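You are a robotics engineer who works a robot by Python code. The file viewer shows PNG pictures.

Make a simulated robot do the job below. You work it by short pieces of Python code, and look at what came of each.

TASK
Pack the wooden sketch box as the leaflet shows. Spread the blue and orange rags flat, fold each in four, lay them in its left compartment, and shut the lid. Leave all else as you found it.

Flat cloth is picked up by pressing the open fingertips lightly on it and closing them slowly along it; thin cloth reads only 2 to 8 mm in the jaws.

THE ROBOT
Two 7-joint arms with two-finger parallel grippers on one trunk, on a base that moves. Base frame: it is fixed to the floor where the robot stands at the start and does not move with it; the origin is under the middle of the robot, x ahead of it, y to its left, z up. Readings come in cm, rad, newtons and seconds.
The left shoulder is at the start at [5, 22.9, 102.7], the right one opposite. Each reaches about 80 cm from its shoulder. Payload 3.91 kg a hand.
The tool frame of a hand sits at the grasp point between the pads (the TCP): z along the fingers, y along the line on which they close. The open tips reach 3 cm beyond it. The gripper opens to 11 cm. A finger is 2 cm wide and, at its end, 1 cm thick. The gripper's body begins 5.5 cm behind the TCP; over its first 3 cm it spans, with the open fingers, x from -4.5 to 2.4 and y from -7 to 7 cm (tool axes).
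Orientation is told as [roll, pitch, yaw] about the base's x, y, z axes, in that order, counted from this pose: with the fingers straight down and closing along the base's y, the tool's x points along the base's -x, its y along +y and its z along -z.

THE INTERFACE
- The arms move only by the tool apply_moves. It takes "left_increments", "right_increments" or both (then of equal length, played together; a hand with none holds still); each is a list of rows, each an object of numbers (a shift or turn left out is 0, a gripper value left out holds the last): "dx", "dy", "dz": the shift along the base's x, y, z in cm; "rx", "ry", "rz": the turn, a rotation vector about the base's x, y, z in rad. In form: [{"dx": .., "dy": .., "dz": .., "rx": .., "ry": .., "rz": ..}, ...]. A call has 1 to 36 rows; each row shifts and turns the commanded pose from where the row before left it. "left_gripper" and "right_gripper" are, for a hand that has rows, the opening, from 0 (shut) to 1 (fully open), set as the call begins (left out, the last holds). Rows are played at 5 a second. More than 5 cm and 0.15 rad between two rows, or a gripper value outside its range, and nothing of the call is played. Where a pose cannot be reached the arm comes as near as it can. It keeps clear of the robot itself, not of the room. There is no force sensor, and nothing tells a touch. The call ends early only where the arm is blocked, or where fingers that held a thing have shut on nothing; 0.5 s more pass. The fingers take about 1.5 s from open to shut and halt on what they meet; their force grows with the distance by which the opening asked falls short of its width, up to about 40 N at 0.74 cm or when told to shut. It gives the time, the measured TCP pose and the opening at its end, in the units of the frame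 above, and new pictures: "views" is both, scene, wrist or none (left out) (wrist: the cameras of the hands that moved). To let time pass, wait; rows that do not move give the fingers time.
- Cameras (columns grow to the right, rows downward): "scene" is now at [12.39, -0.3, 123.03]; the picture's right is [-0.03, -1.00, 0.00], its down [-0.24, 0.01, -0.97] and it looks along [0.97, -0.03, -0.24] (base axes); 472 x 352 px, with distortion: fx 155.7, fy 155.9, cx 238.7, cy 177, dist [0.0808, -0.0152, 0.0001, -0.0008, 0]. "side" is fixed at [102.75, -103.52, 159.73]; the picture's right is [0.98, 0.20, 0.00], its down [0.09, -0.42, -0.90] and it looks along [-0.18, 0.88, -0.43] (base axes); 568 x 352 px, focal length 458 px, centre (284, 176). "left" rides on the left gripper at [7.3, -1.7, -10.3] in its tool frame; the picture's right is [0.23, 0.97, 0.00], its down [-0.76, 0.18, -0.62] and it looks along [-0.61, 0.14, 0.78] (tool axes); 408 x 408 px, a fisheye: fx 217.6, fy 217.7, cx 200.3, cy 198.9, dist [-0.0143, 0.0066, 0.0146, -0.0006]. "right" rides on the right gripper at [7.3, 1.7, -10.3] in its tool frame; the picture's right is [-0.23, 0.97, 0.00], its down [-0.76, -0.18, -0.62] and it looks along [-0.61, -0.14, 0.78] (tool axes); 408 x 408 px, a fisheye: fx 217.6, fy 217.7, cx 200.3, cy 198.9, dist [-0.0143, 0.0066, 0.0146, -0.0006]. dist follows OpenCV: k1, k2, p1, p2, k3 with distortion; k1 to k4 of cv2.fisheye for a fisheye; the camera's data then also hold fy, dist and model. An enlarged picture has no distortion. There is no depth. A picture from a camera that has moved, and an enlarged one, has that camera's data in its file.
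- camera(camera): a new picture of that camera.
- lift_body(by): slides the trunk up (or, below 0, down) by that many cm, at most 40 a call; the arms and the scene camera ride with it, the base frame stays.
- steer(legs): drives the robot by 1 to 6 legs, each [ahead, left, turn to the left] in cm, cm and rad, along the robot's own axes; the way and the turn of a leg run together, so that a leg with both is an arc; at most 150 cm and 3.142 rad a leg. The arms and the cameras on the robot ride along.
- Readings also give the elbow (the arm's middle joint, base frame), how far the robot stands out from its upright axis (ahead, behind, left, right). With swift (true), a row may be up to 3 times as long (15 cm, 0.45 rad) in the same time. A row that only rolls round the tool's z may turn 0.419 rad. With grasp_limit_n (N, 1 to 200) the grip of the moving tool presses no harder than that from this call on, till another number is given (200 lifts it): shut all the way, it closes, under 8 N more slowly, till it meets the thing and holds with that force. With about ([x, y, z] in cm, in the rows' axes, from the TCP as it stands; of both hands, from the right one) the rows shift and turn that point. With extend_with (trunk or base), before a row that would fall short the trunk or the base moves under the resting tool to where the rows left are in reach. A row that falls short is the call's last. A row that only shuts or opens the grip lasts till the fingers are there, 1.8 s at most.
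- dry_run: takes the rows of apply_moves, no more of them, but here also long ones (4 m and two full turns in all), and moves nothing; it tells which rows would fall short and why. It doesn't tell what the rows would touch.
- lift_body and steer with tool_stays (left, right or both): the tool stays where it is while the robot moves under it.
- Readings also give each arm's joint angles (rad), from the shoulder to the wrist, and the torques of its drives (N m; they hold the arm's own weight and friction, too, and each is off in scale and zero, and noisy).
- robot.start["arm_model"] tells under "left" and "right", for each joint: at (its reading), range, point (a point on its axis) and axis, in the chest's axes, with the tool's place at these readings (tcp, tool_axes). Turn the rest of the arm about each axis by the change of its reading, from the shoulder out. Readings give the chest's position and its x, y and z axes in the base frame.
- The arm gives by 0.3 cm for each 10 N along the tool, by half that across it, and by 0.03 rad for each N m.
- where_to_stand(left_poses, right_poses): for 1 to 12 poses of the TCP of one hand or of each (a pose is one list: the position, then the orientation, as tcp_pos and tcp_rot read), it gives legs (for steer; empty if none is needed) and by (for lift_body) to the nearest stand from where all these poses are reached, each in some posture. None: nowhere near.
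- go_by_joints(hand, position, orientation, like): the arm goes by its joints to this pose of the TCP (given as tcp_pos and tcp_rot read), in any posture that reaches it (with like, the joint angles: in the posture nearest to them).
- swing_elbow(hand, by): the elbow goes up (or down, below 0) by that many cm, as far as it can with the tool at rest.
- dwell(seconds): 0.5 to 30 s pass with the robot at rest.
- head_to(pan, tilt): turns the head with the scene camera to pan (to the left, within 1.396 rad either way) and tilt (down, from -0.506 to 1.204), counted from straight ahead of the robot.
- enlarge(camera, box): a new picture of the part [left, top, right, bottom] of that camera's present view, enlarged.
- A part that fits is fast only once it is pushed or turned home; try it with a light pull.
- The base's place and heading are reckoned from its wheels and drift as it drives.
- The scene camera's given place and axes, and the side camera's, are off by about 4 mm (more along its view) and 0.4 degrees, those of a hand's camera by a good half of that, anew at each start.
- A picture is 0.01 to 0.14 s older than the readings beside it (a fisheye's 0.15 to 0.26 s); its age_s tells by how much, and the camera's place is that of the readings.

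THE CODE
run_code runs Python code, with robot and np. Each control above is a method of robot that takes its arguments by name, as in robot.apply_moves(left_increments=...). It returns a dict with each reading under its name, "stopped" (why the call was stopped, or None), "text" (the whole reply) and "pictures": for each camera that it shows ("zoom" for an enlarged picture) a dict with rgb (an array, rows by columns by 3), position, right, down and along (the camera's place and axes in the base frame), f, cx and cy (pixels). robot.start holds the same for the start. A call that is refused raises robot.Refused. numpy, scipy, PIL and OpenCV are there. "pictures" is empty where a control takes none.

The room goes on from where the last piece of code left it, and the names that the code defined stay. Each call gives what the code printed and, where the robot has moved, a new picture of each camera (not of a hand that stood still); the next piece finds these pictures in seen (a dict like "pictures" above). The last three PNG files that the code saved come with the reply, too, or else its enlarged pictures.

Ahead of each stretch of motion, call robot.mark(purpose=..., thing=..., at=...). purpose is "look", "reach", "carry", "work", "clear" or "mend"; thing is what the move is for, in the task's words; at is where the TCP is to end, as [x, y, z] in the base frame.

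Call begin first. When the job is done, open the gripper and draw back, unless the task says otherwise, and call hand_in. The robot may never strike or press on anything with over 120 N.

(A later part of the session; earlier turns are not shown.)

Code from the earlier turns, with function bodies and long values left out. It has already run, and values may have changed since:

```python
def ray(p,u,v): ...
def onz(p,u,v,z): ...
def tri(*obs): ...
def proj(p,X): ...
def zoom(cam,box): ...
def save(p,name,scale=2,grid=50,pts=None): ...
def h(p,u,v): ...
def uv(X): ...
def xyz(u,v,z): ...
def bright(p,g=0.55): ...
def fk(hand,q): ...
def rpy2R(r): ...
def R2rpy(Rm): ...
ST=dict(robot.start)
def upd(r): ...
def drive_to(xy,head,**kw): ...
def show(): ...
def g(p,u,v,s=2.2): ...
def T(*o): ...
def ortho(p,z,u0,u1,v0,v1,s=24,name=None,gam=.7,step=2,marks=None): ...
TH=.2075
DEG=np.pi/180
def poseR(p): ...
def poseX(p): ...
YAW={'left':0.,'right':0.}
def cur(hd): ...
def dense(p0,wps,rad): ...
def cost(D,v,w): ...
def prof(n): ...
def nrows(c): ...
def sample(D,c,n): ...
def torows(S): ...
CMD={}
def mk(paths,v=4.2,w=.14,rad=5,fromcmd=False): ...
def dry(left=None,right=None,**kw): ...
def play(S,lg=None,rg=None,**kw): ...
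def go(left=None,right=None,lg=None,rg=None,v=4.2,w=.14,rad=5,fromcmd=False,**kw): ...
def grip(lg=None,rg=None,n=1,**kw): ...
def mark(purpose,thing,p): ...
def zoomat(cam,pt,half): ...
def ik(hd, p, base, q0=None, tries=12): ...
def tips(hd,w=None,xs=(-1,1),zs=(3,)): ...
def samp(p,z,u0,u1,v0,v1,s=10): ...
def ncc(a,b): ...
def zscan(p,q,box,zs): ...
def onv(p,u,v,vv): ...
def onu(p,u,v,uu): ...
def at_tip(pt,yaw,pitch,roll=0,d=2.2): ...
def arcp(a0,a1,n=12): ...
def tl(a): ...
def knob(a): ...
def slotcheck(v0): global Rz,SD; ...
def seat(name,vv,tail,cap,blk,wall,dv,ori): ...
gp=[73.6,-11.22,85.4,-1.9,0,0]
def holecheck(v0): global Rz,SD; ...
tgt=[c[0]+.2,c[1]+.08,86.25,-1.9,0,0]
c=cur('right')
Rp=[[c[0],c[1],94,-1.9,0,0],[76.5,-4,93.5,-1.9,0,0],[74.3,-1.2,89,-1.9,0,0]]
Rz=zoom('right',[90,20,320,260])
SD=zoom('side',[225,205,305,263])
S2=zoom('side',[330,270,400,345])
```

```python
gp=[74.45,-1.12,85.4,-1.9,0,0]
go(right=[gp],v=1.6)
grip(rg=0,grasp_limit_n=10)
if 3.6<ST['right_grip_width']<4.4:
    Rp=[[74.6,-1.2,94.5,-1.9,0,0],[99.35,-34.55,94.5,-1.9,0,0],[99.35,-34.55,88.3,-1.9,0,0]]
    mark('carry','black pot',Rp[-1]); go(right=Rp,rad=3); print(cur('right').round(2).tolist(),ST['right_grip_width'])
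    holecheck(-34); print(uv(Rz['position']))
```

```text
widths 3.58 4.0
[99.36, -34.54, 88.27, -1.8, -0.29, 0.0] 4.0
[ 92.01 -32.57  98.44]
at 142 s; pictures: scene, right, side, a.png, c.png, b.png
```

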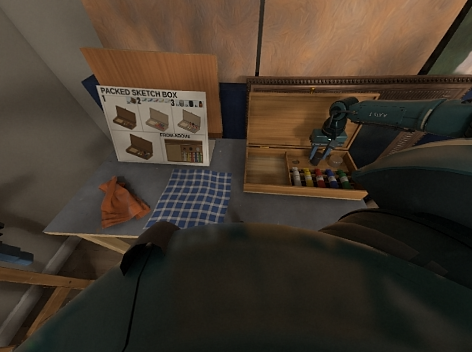

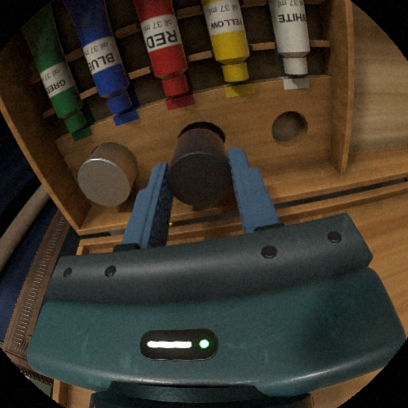

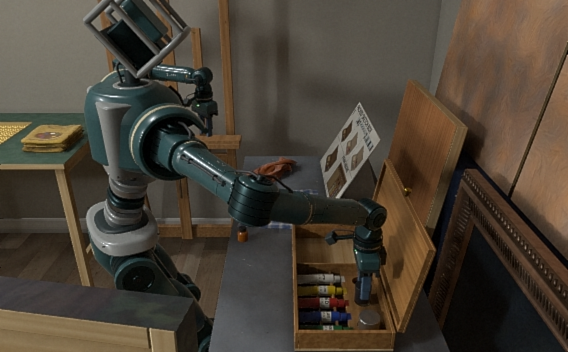

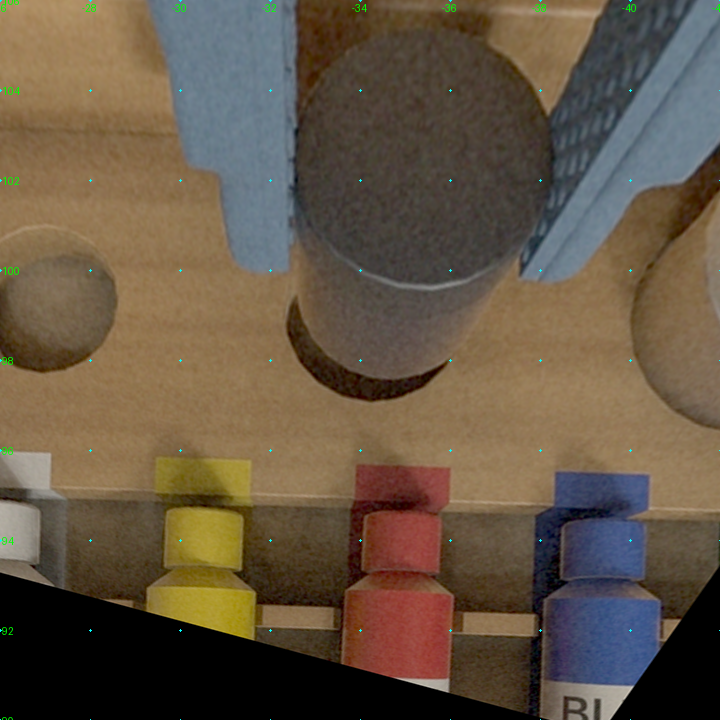

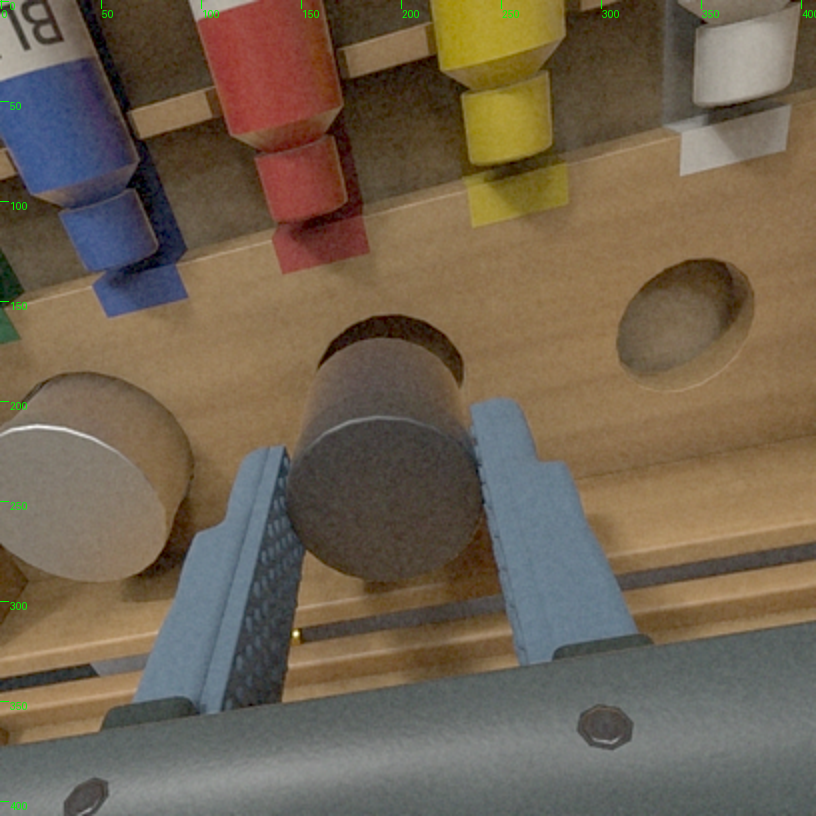

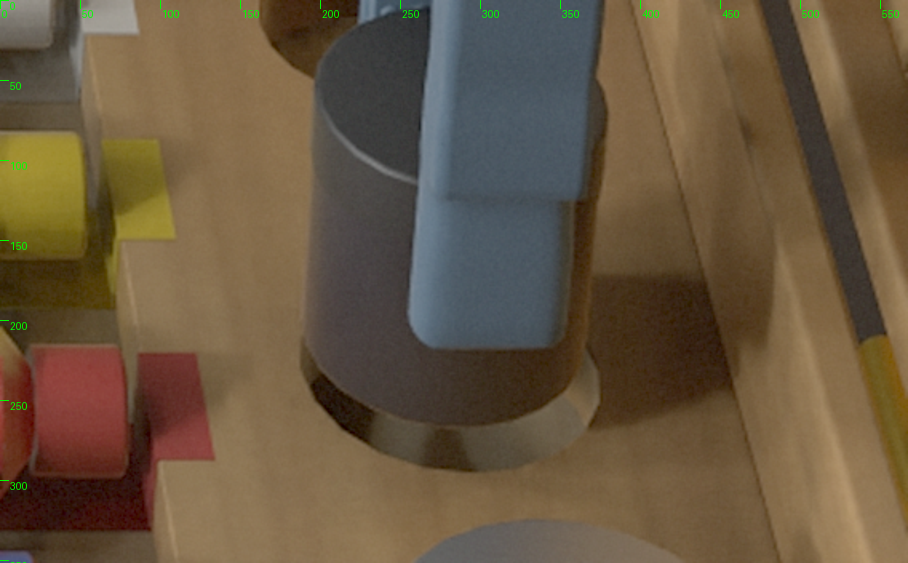

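```python
c=cur('right'); tgt=[c[0]+.09,c[1]+.05,86.25,-1.9,0,0]
mark('carry','black pot',tgt); go(right=[[tgt[0],tgt[1],87.9,-1.9,0,0],tgt],v=.7,rad=.2); c=cur('right'); print(c.round(2).tolist(),np.round(tgt,2).tolist(),ST['right_grip_width'])
holecheck(-34)
```

```text
[99.46, -34.46, 86.37, -1.8, 0.11, 0.0] [99.45, -34.49, 86.25, -1.9, 0.0, 0.0] 4.0
at 143 s; pictures: scene, right, side, a.png, c.png, b.png
```

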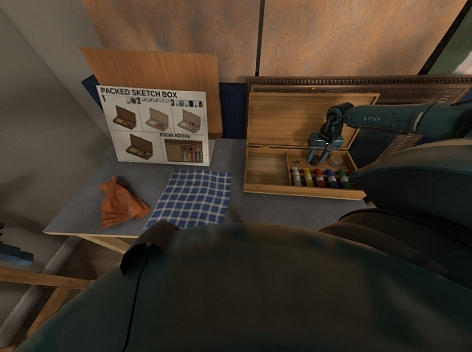

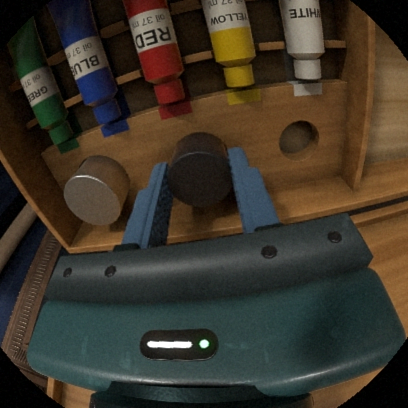

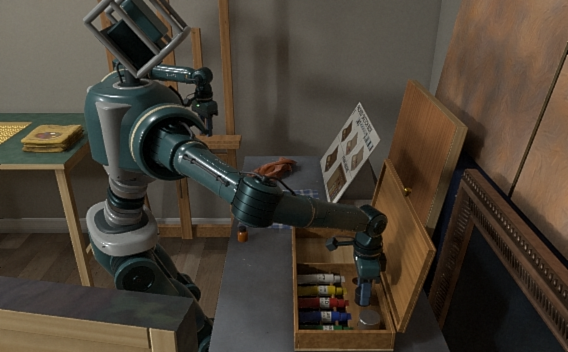

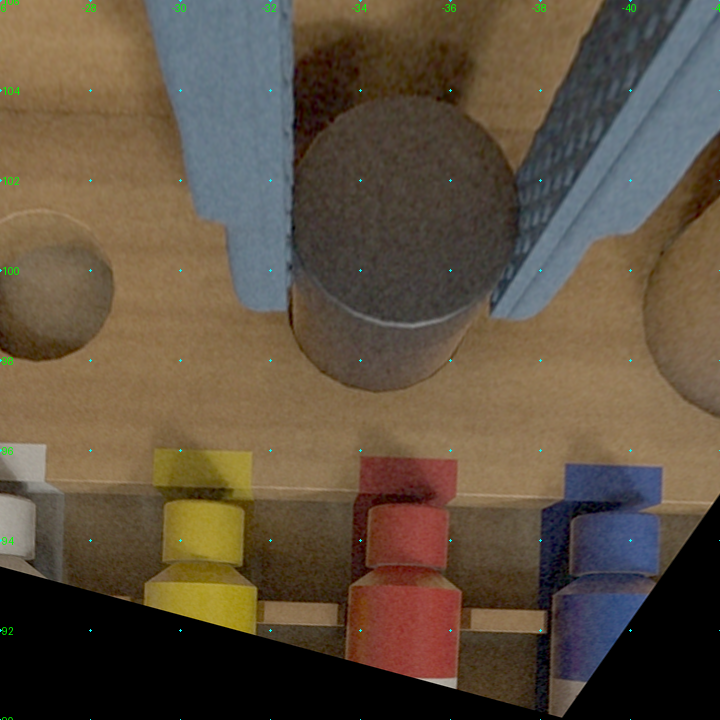

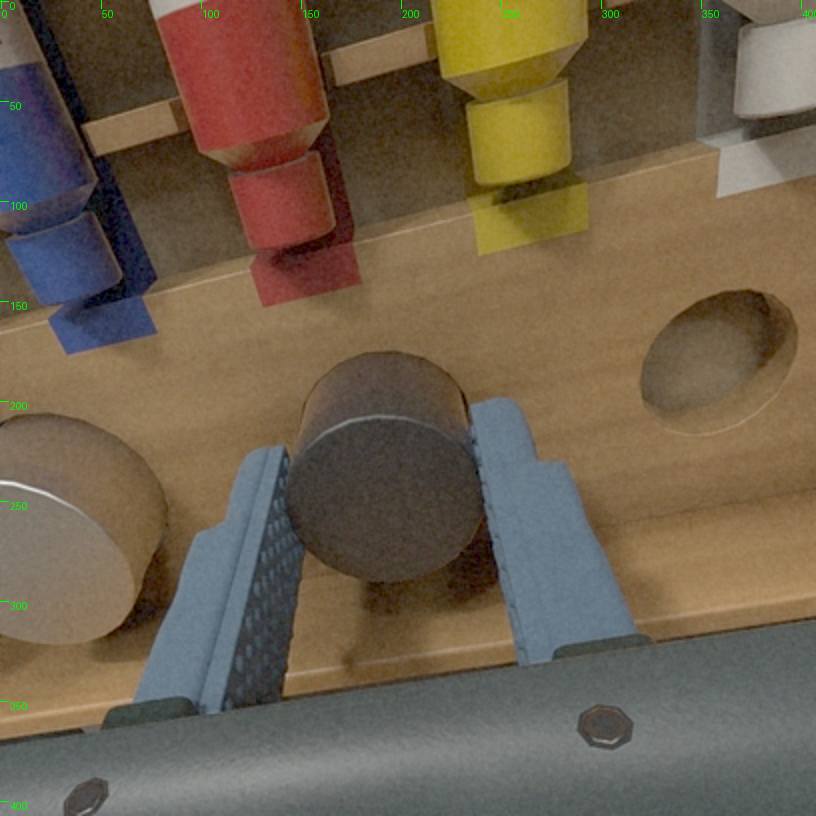

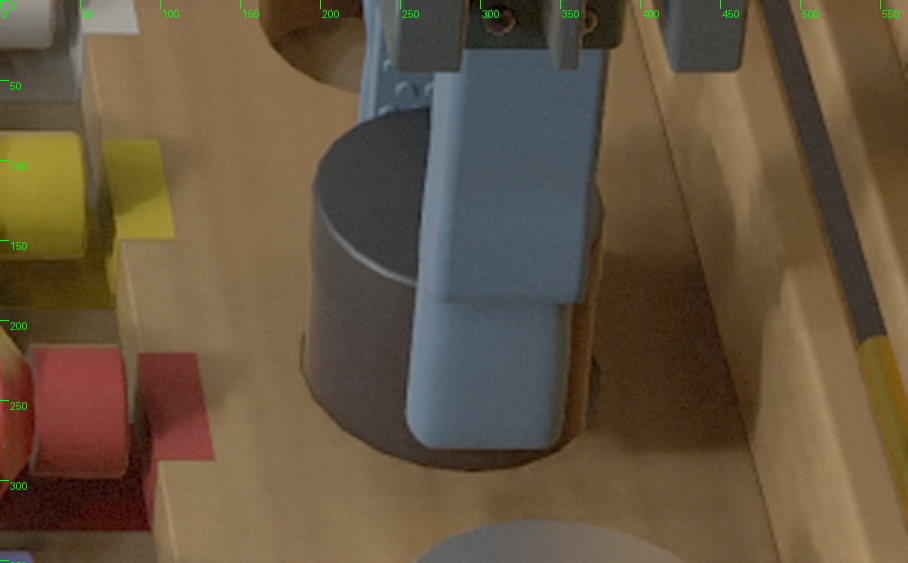

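```python
c=cur('right'); mark('clear','black pot',c); grip(rg=4.75)
Rp=[[c[0],c[1],94,-1.9,0,0],[70,-5,93.5,-1.9,0,0],[67.9,-3.25,89,-1.9,0,0]]
r=dry(right=Rp+[[67.9,-3.25,85.25,-1.9,0,0]],rad=3)
if 'every row' in r['text']:
    mark('reach','orange bottle',Rp[-1]); go(right=Rp,rad=3); print(cur('right').round(2).tolist())
    Rz=zoom('right',[90,20,320,260]); ortho(Rz,84.8,60,76,-11,5,s=40,name='a.png',gam=.55)
    SD=zoom('side',[215,205,295,263]); save(bright(SD,.6),'b.png',1.6,pts=tips('right'))
```

```text
widths 3.58 4.7
16 rows: every row is in reach
[67.83, -3.28, 88.92, -2.21, 0.17, 0.0]
at 147 s; pictures: scene, right, side, a.png, b.png
```

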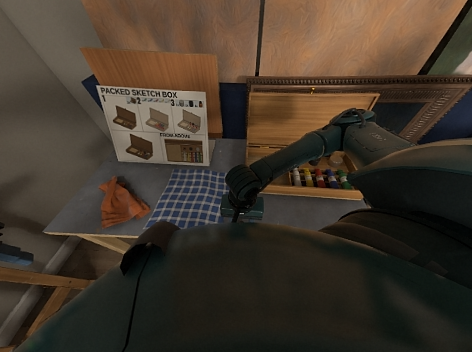

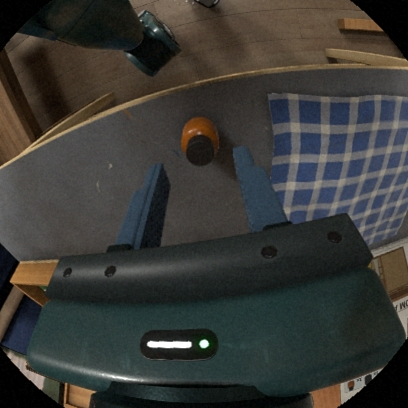

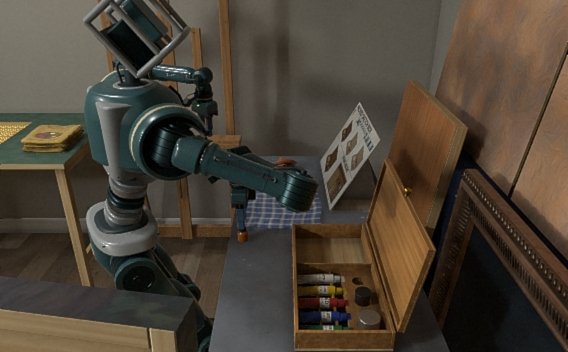

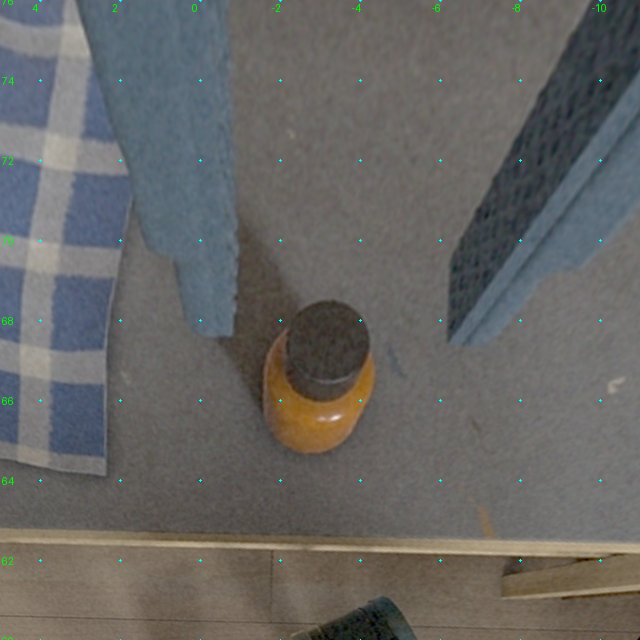

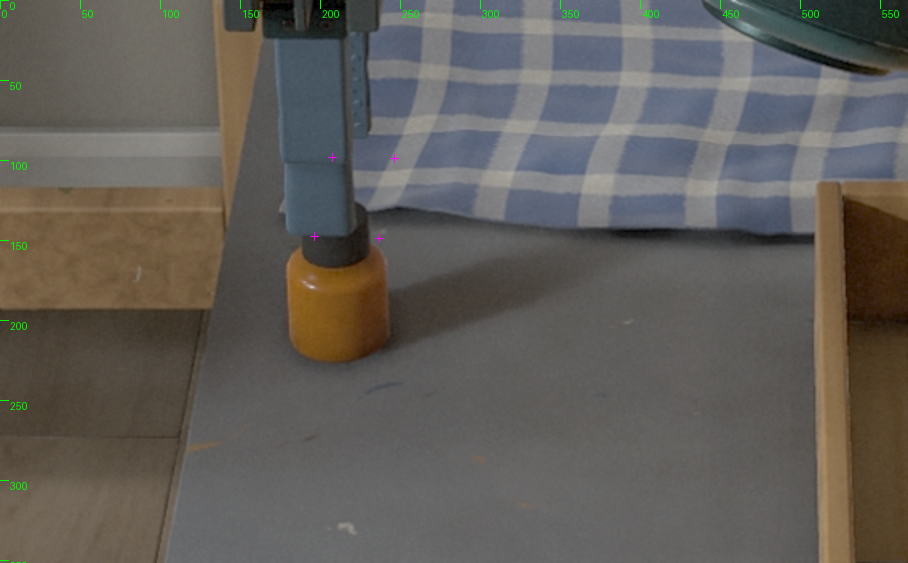

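```python
gp=[67.85,-3.22,85.25,-1.9,0,0]
go(right=[gp],v=1.6)
grip(rg=0,grasp_limit_n=10)
if 2.8<ST['right_grip_width']<3.5:
    Rp=[[68.2,-3.3,94.5,-1.9,0,0],[99.63,-26.85,94.5,-1.9,0,0],[99.63,-26.85,88.15,-1.9,0,0]]
    mark('carry','orange bottle',Rp[-1]); go(right=Rp,rad=3); print(cur('right').round(2).tolist(),ST['right_grip_width'])
    holecheck(-27); print(uv(Rz['position']))
```

```text
widths 3.58 3.0
[99.58, -26.82, 88.1, -2.26, 0.17, 0.23] 3.0
[ 92.32 -24.84  98.34]
at 153 s; pictures: scene, right, side, a.png, c.png, b.png
```

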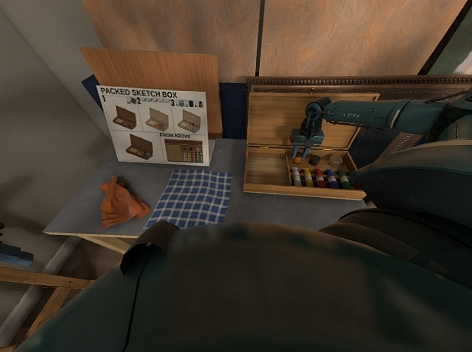

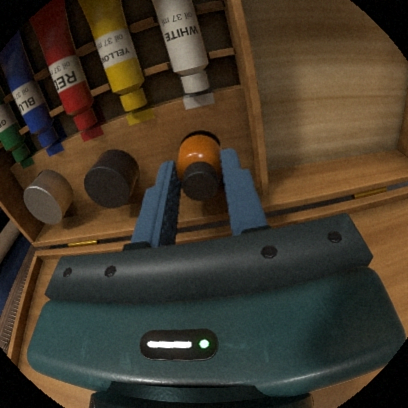

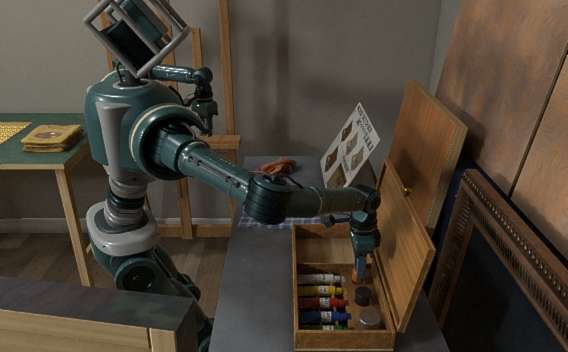

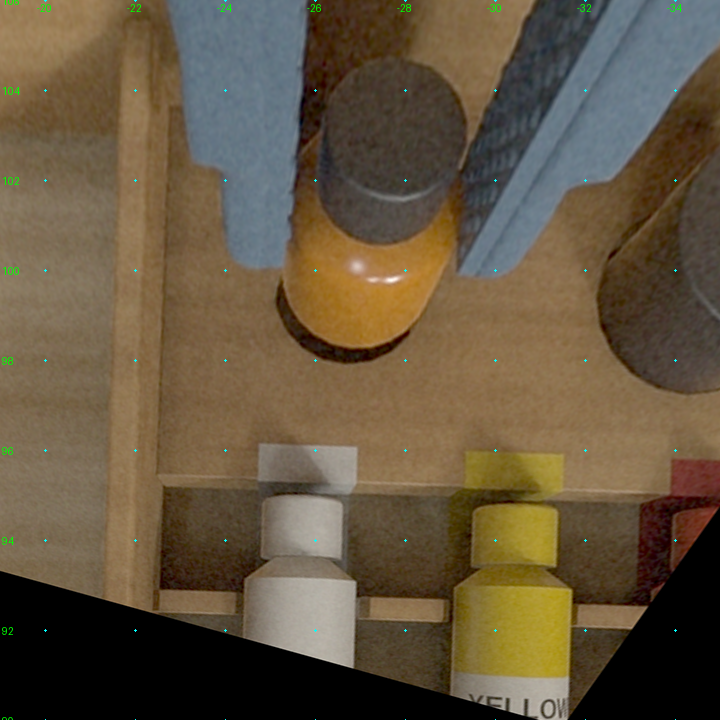

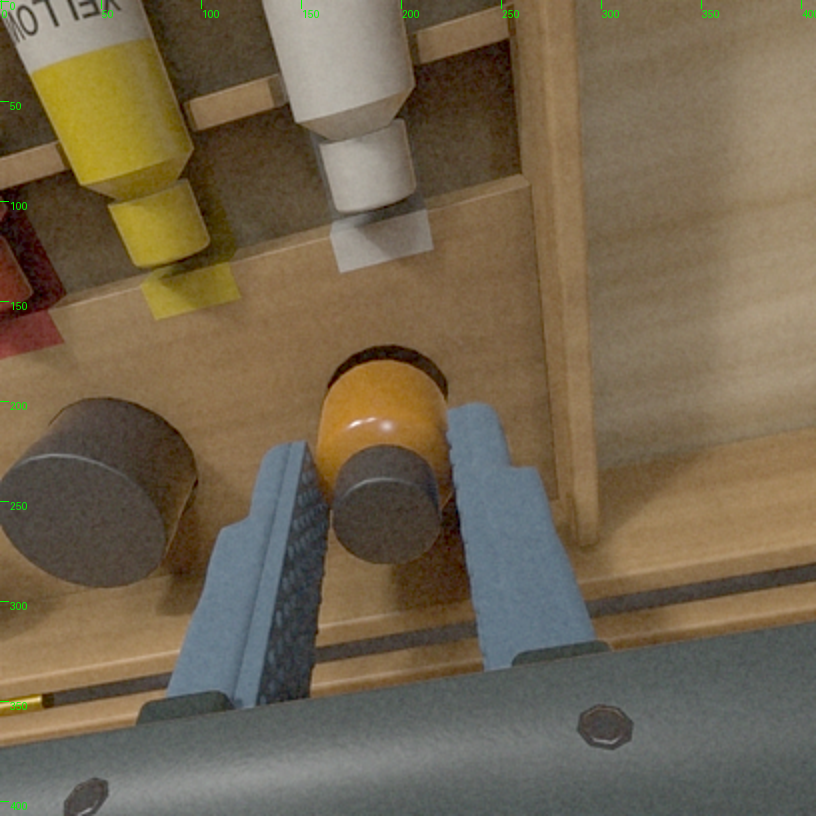

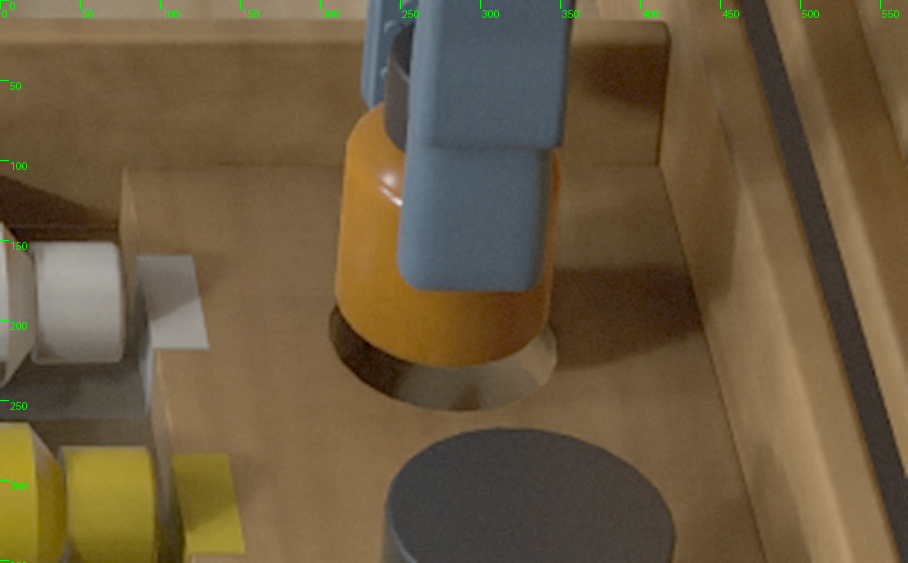

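```python
c=cur('right'); tgt=[c[0]+.04,c[1]+.02,86.1,-1.9,0,0]
mark('carry','orange bottle',tgt); go(right=[tgt],v=.7); c=cur('right'); print(c.round(2).tolist(),np.round(tgt,2).tolist(),ST['right_grip_width'])
SD=zoomat('side',(99,-27,84.5),26); save(bright(SD,.55),'b.png',1.3)
if c[2]<86.4:
    mark('clear','orange bottle',[84,-22,100]); grip(rg=3.7)
    go(right=[[c[0],c[1],94,-1.9,0,0],[84,-22,100,-50,0,0]],rad=3); show()
    Sc=zoom('scene',[275,135,375,210]); save(bright(Sc,.7),'a.png',1.8)
    S2=zoom('side',[290,262,390,340]); save(bright(S2,.6),'c.png',1.6)
```

```text
[99.59, -26.77, 86.19, -1.8, 0.11, -0.29] [99.62, -26.8, 86.1, -1.9, 0.0, 0.0] 3.0
widths 3.58 3.7
left uv [ 52.47  39.57 101.91] rot [0.004, 0.004, 0.914] w 3.58 q [1.969, 1.395, -1.955, 2.225, -1.511, 1.539, -2.122] el [ 23.36  46.89 121.92]
right uv [ 83.99 -22.01 100.06] rot [0.0, -0.009, -0.66] w 3.7 q [1.353, 1.564, -1.377, 2.251, -1.595, 1.555, -1.08] el [ 70.91 -49.07 119.71]
base [ 38.71  -5.57 119.75] 0.506 t 157.3
at 157 s; pictures: scene, right, side, b.png, a.png, c.png
```

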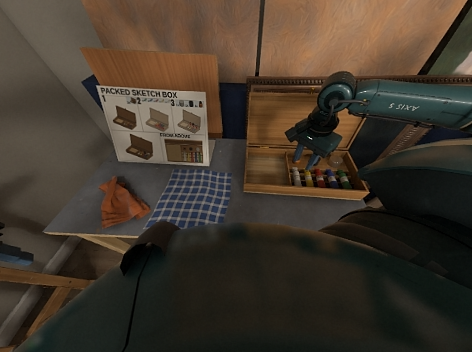

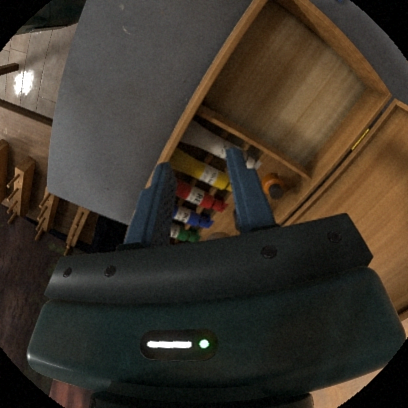

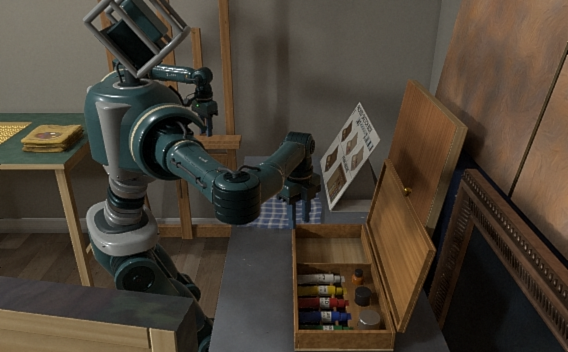

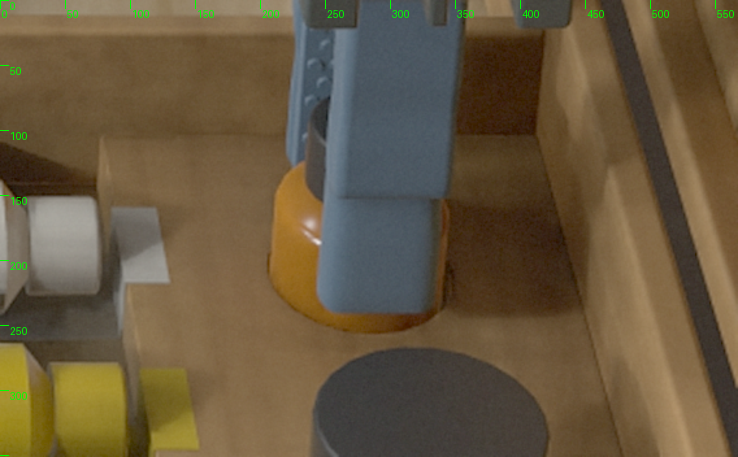

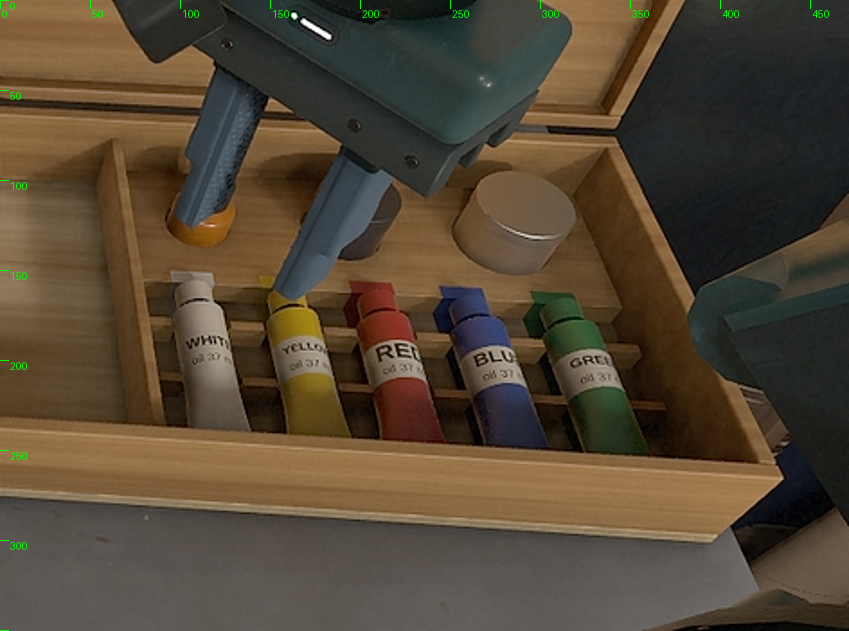

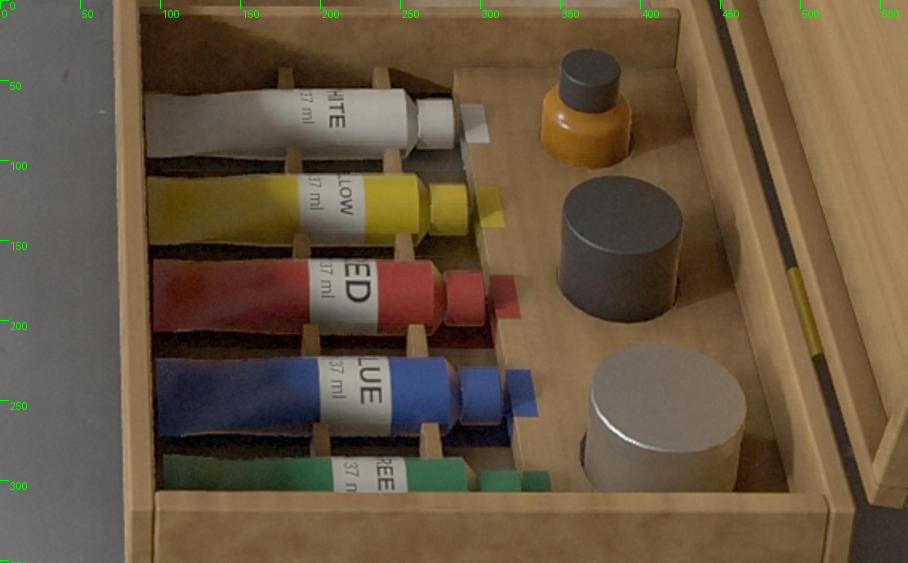

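```python
robot.mark(purpose='reach',thing='blue rag',at=[float(x) for x in xyz(68,-21,100)])
r=drive_to(xyz(37,16,0),TH-1.5*DEG); YAW['right']-=30; YAW['left']-=30
upd(robot.head_to(pan=0,tilt=0.9)); show()
Sc=zoom('scene',[110,130,360,260]); ortho(Sc,81,58,104,-12,64,s=14,name='a.png',gam=.7)
Lf=robot.camera(camera='left')['pictures']['left']; ortho(Lf,81,58,104,-12,64,s=14,name='b.png',gam=.7)
SD=zoom('side',[225,148,335,232]); ortho(SD,81.1,58,104,-12,64,s=14,name='c.png',gam=.7);
```

```text
left uv [ 71.17  48.66 101.93] rot [0.003, 0.004, 0.396] w 3.58 q [1.969, 1.395, -1.955, 2.225, -1.511, 1.539, -2.122] el [ 49.56  69.4  121.89]
right uv [ 68.04 -20.48 100.02] rot [0.0, -0.007, -1.178] w 3.7 q [1.351, 1.562, -1.377, 2.25, -1.595, 1.555, -1.084] el [ 43.3  -37.53 119.62]
base [ 36.92  16.64 119.73] -0.011 t 161.2
at 161 s; pictures: scene, right, left, side, a.png, b.png, c.png
```

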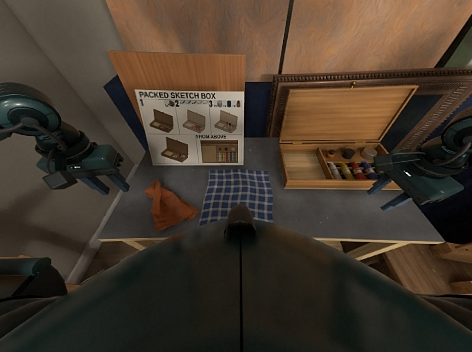

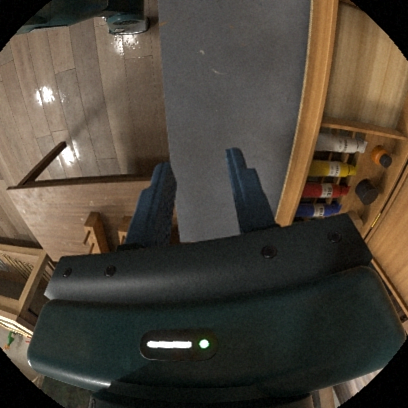

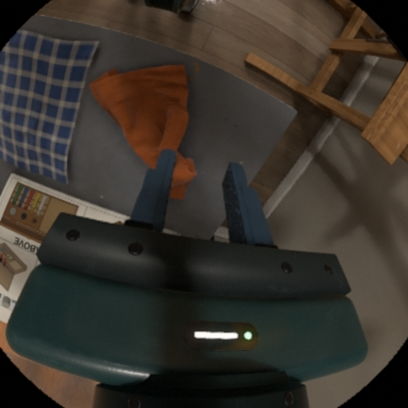

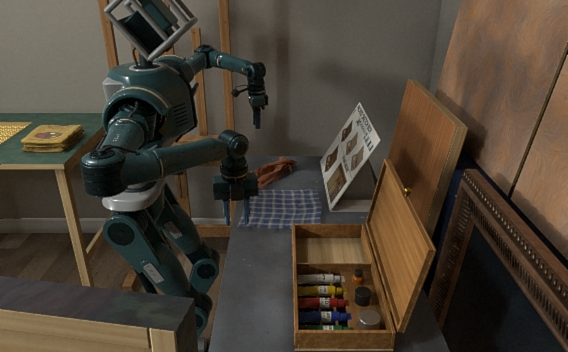

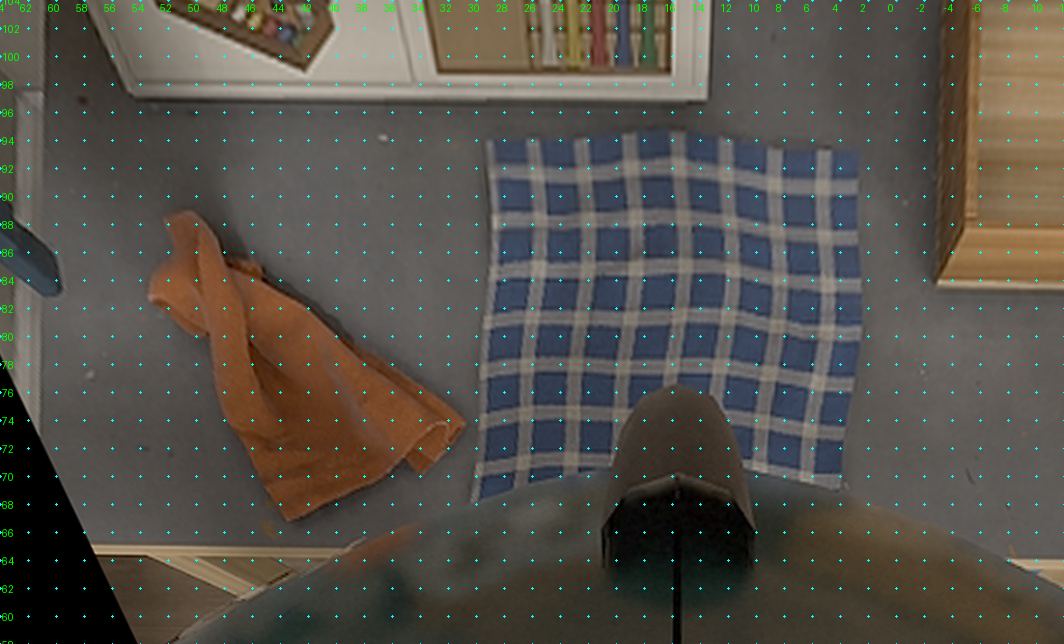

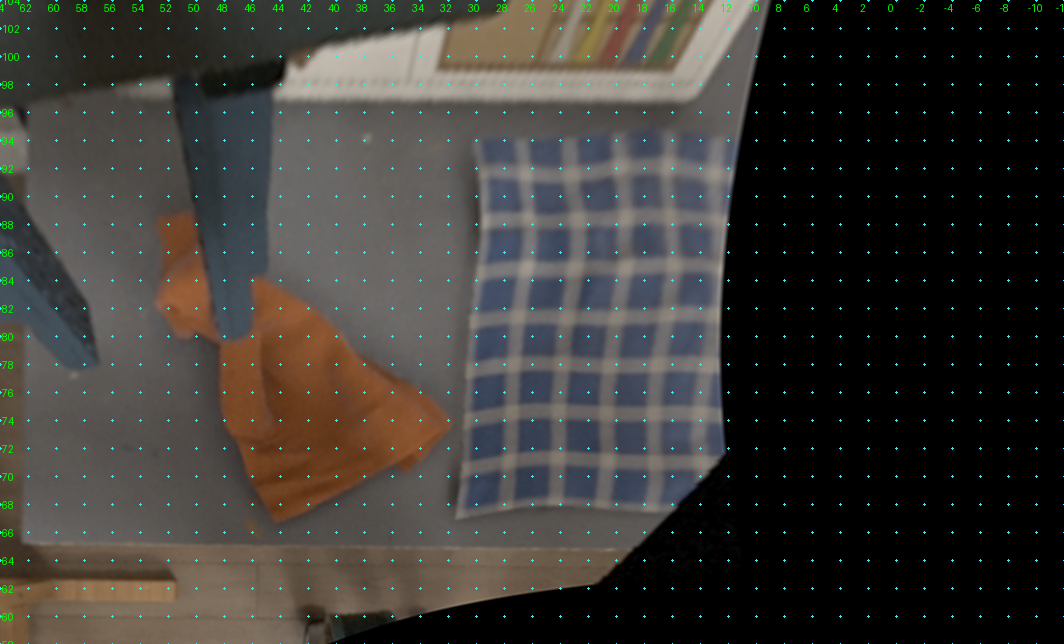

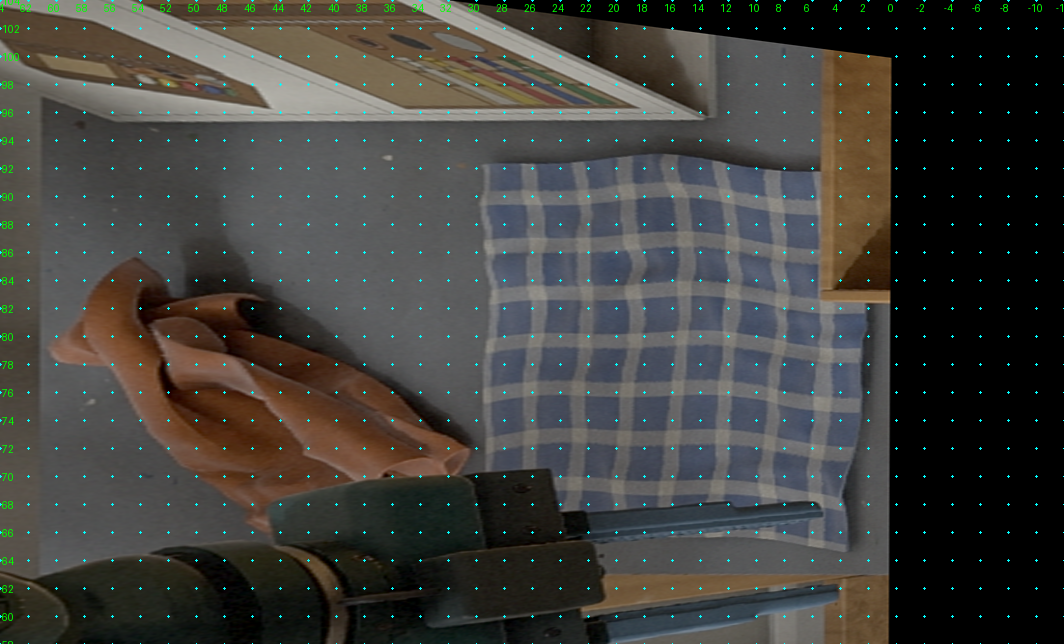

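```python
Lp=[[88,29,94,85,0,0],[90.8,28.4,86.5,90,0,0]]; Rp=[[86,2,96,-88,0,0],[90.2,4.2,86.5,-90,0,0]]
r=dry(left=Lp+[[90.8,28.4,83.6,90,0,0],[80,29,93,90,0,0],[71,29.5,85.5,90,0,15]],right=Rp+[[90.2,4.2,83.6,-90,0,0],[80,4.5,93,-90,0,0],[70.5,4.9,85.5,-90,0,15]])
print(uv(poseR([0,0,0,90,0,15])[:,2]),uv(poseR([0,0,0,-90,0,15])[:,2]))
mark('reach','blue rag',Rp[-1]); go(left=Lp,right=Rp,lg=4.4,rg=4.4); show()
def wv(hd,z,box,name,s=24):
    p=robot.camera(camera=hd)['pictures'][hd]; ortho(p,z,*box,s=s,name=name,gam=.7); return p
PL=wv('left',81,(76,100,14,38),'a.png',30); PR=wv('right',81,(76,100,-6,18),'b.png',30)
```

```text
19 rows: every row is in reach
[-0.26 -0.   -0.97] [ 0.26  0.   -0.97]
left uv [90.77 28.38 86.53] rot [0.0, 0.0, 1.773] w 4.38 q [1.511, 0.372, -1.958, 1.248, -1.491, 1.166, -0.693] el [ 71.72  48.47 117.19]
right uv [90.23  4.19 86.46] rot [0.002, -0.002, -1.365] w 4.4 q [1.248, 0.391, -1.506, 1.248, -1.84, 1.421, -0.716] el [ 69.33 -16.84 110.49]
base [ 36.92  16.64 119.68] -0.011 t 164.7
at 165 s; pictures: scene, right, left, side, a.png, b.png
```

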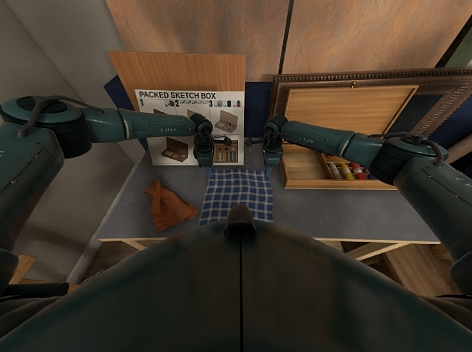

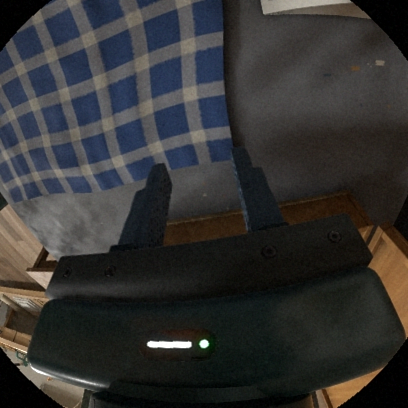

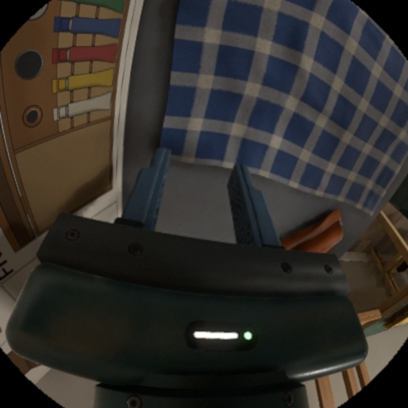

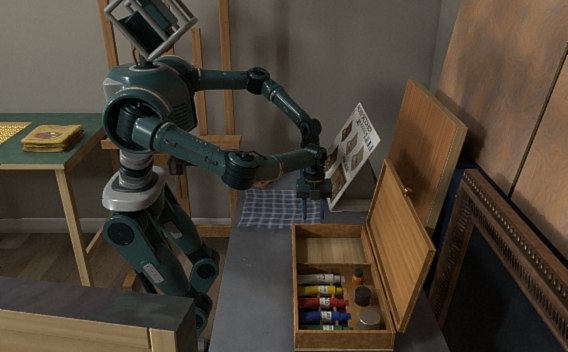

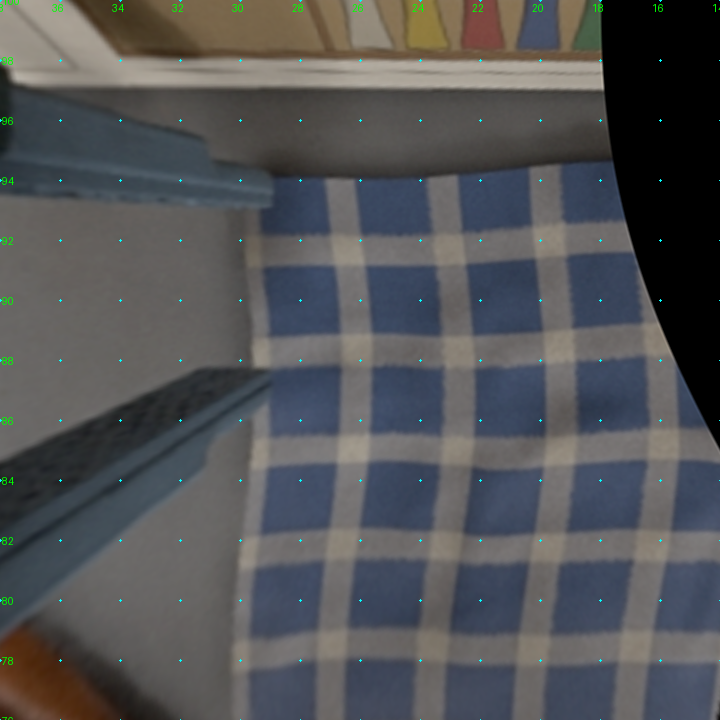

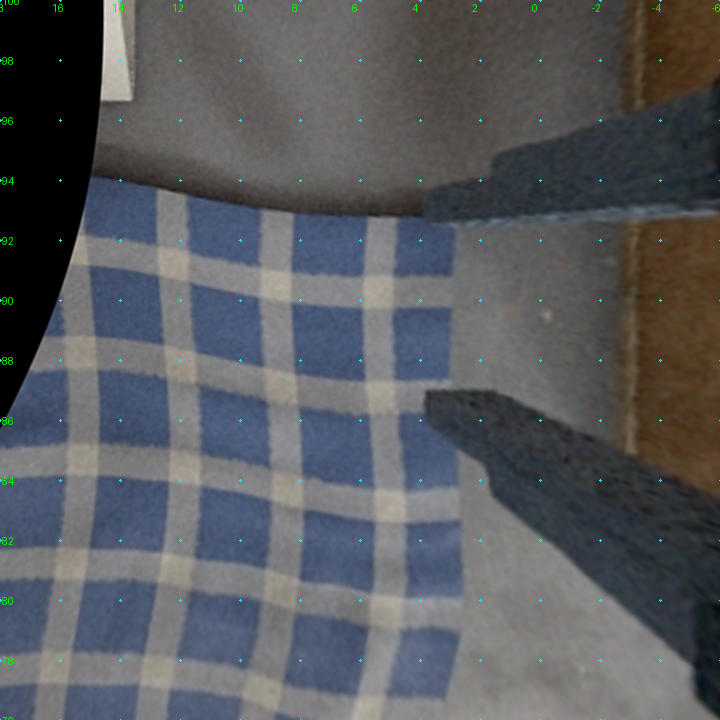

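```python
def dev(): 
    for hd in('left','right'): print(hd,np.round(cur(hd),2).tolist(),'cmd',np.round(CMD[hd][:3],2).tolist(),'w',ST[hd+'_grip_width'],'tq',ST[hd+'_joint torques'])
Lp=[[91.0,28.1,83.7,90,0,0]]; Rp=[[89.7,4.6,83.7,-90,0,0]]
mark('reach','blue rag',Rp[-1]); go(left=Lp,right=Rp,v=1.0); dev()
SD=zoom('side',[285,185,345,232]); save(bright(SD,.55),'c.png',1.5)
Lz=zoom('left',[110,90,290,250]); save(bright(Lz,.55),'a.png',1.6); Rz=zoom('right',[110,90,290,250]); save(bright(Rz,.55),'b.png',1.6)
```

```text
left [91.03, 28.12, 83.72, 90.21, -0.11, 0.0] cmd [91.0, 28.1, 83.7] w 4.38 tq [14.36, 0.01, 4.71, -0.82, -0.24, -0.19, 0.1]
right [89.72, 4.6, 83.78, -90.1, -0.11, 0.11] cmd [89.7, 4.6, 83.7] w 4.4 tq [14.49, 0.23, 5.58, 1.67, -0.09, -0.07, 0.02]
at 166 s; pictures: scene, right, left, side, c.png, a.png, b.png
```

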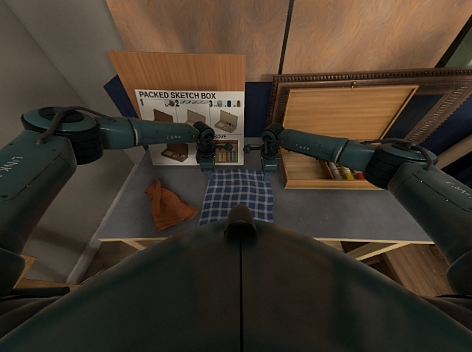

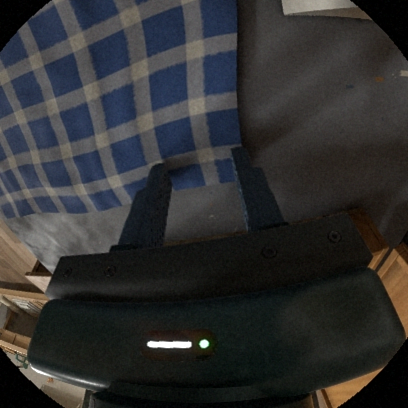

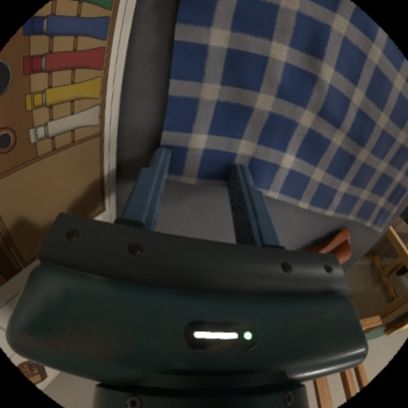

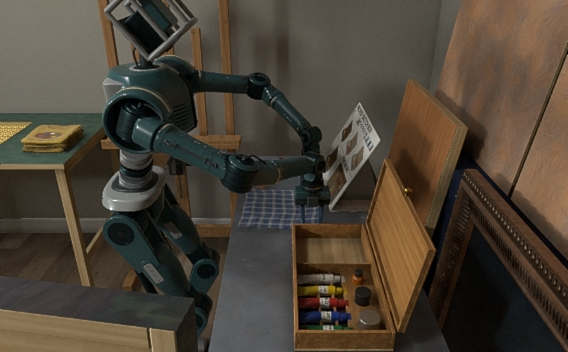

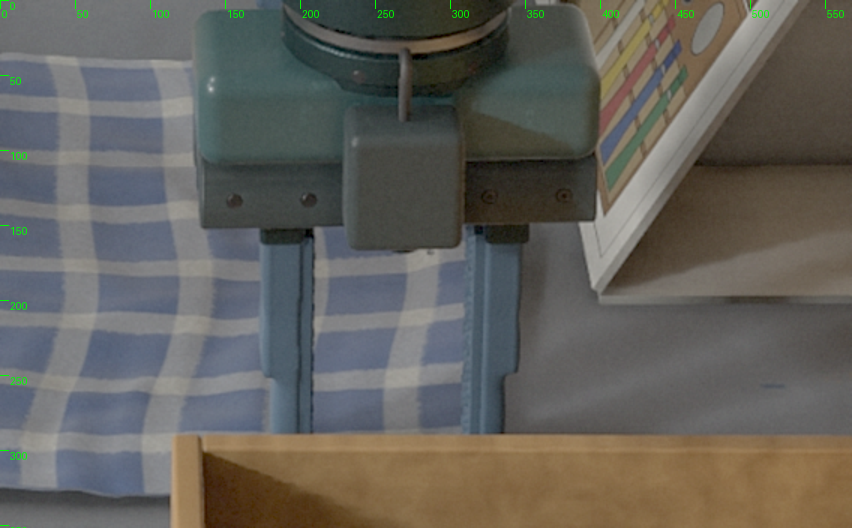

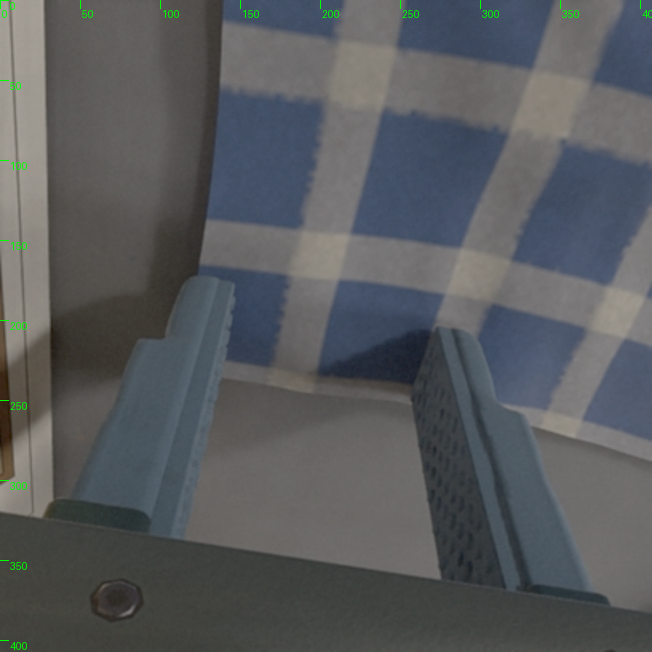

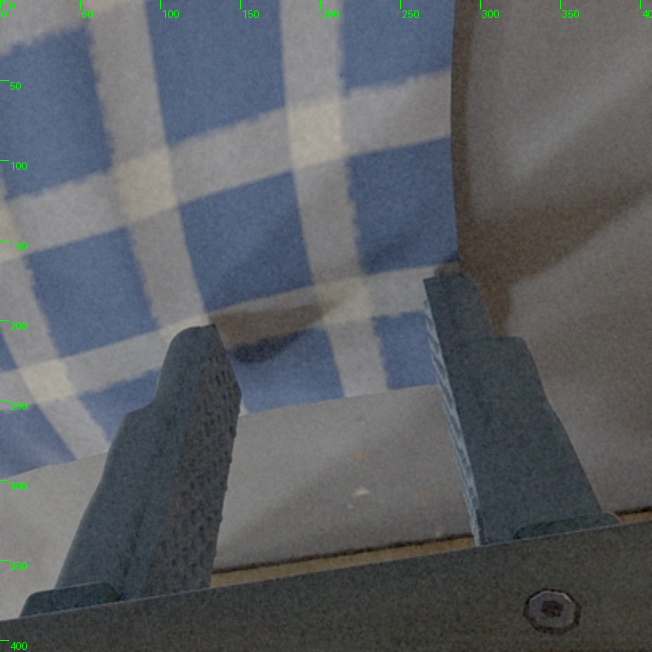

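```python
Lp=[[91.0,28.1,83.35,90,0,0]]; Rp=[[89.7,4.6,83.42,-90,0,0]]
go(left=Lp,right=Rp,v=1.0,fromcmd=True); dev()
if cur('left')[2]>83.44 and cur('right')[2]>83.51:
    grip(lg=0,rg=0,grasp_limit_n=7); dev()
Lz=zoom('left',[110,90,290,250]); save(bright(Lz,.55),'a.png',1.6); Rz=zoom('right',[110,90,290,250]); save(bright(Rz,.55),'b.png',1.6)
```

```text
left [91.02, 28.14, 83.34, 90.21, 0.0, 0.0] cmd [91.0, 28.1, 83.35] w 4.38 tq [14.68, -0.57, 4.5, -0.8, -0.24, -0.14, 0.11]
right [89.72, 4.59, 83.54, -90.1, -0.11, 0.11] cmd [89.7, 4.6, 83.42] w 4.4 tq [13.99, -0.38, 5.13, 1.28, -0.12, -0.17, -0.04]
at 167 s; pictures: scene, left, side, a.png, b.png
```

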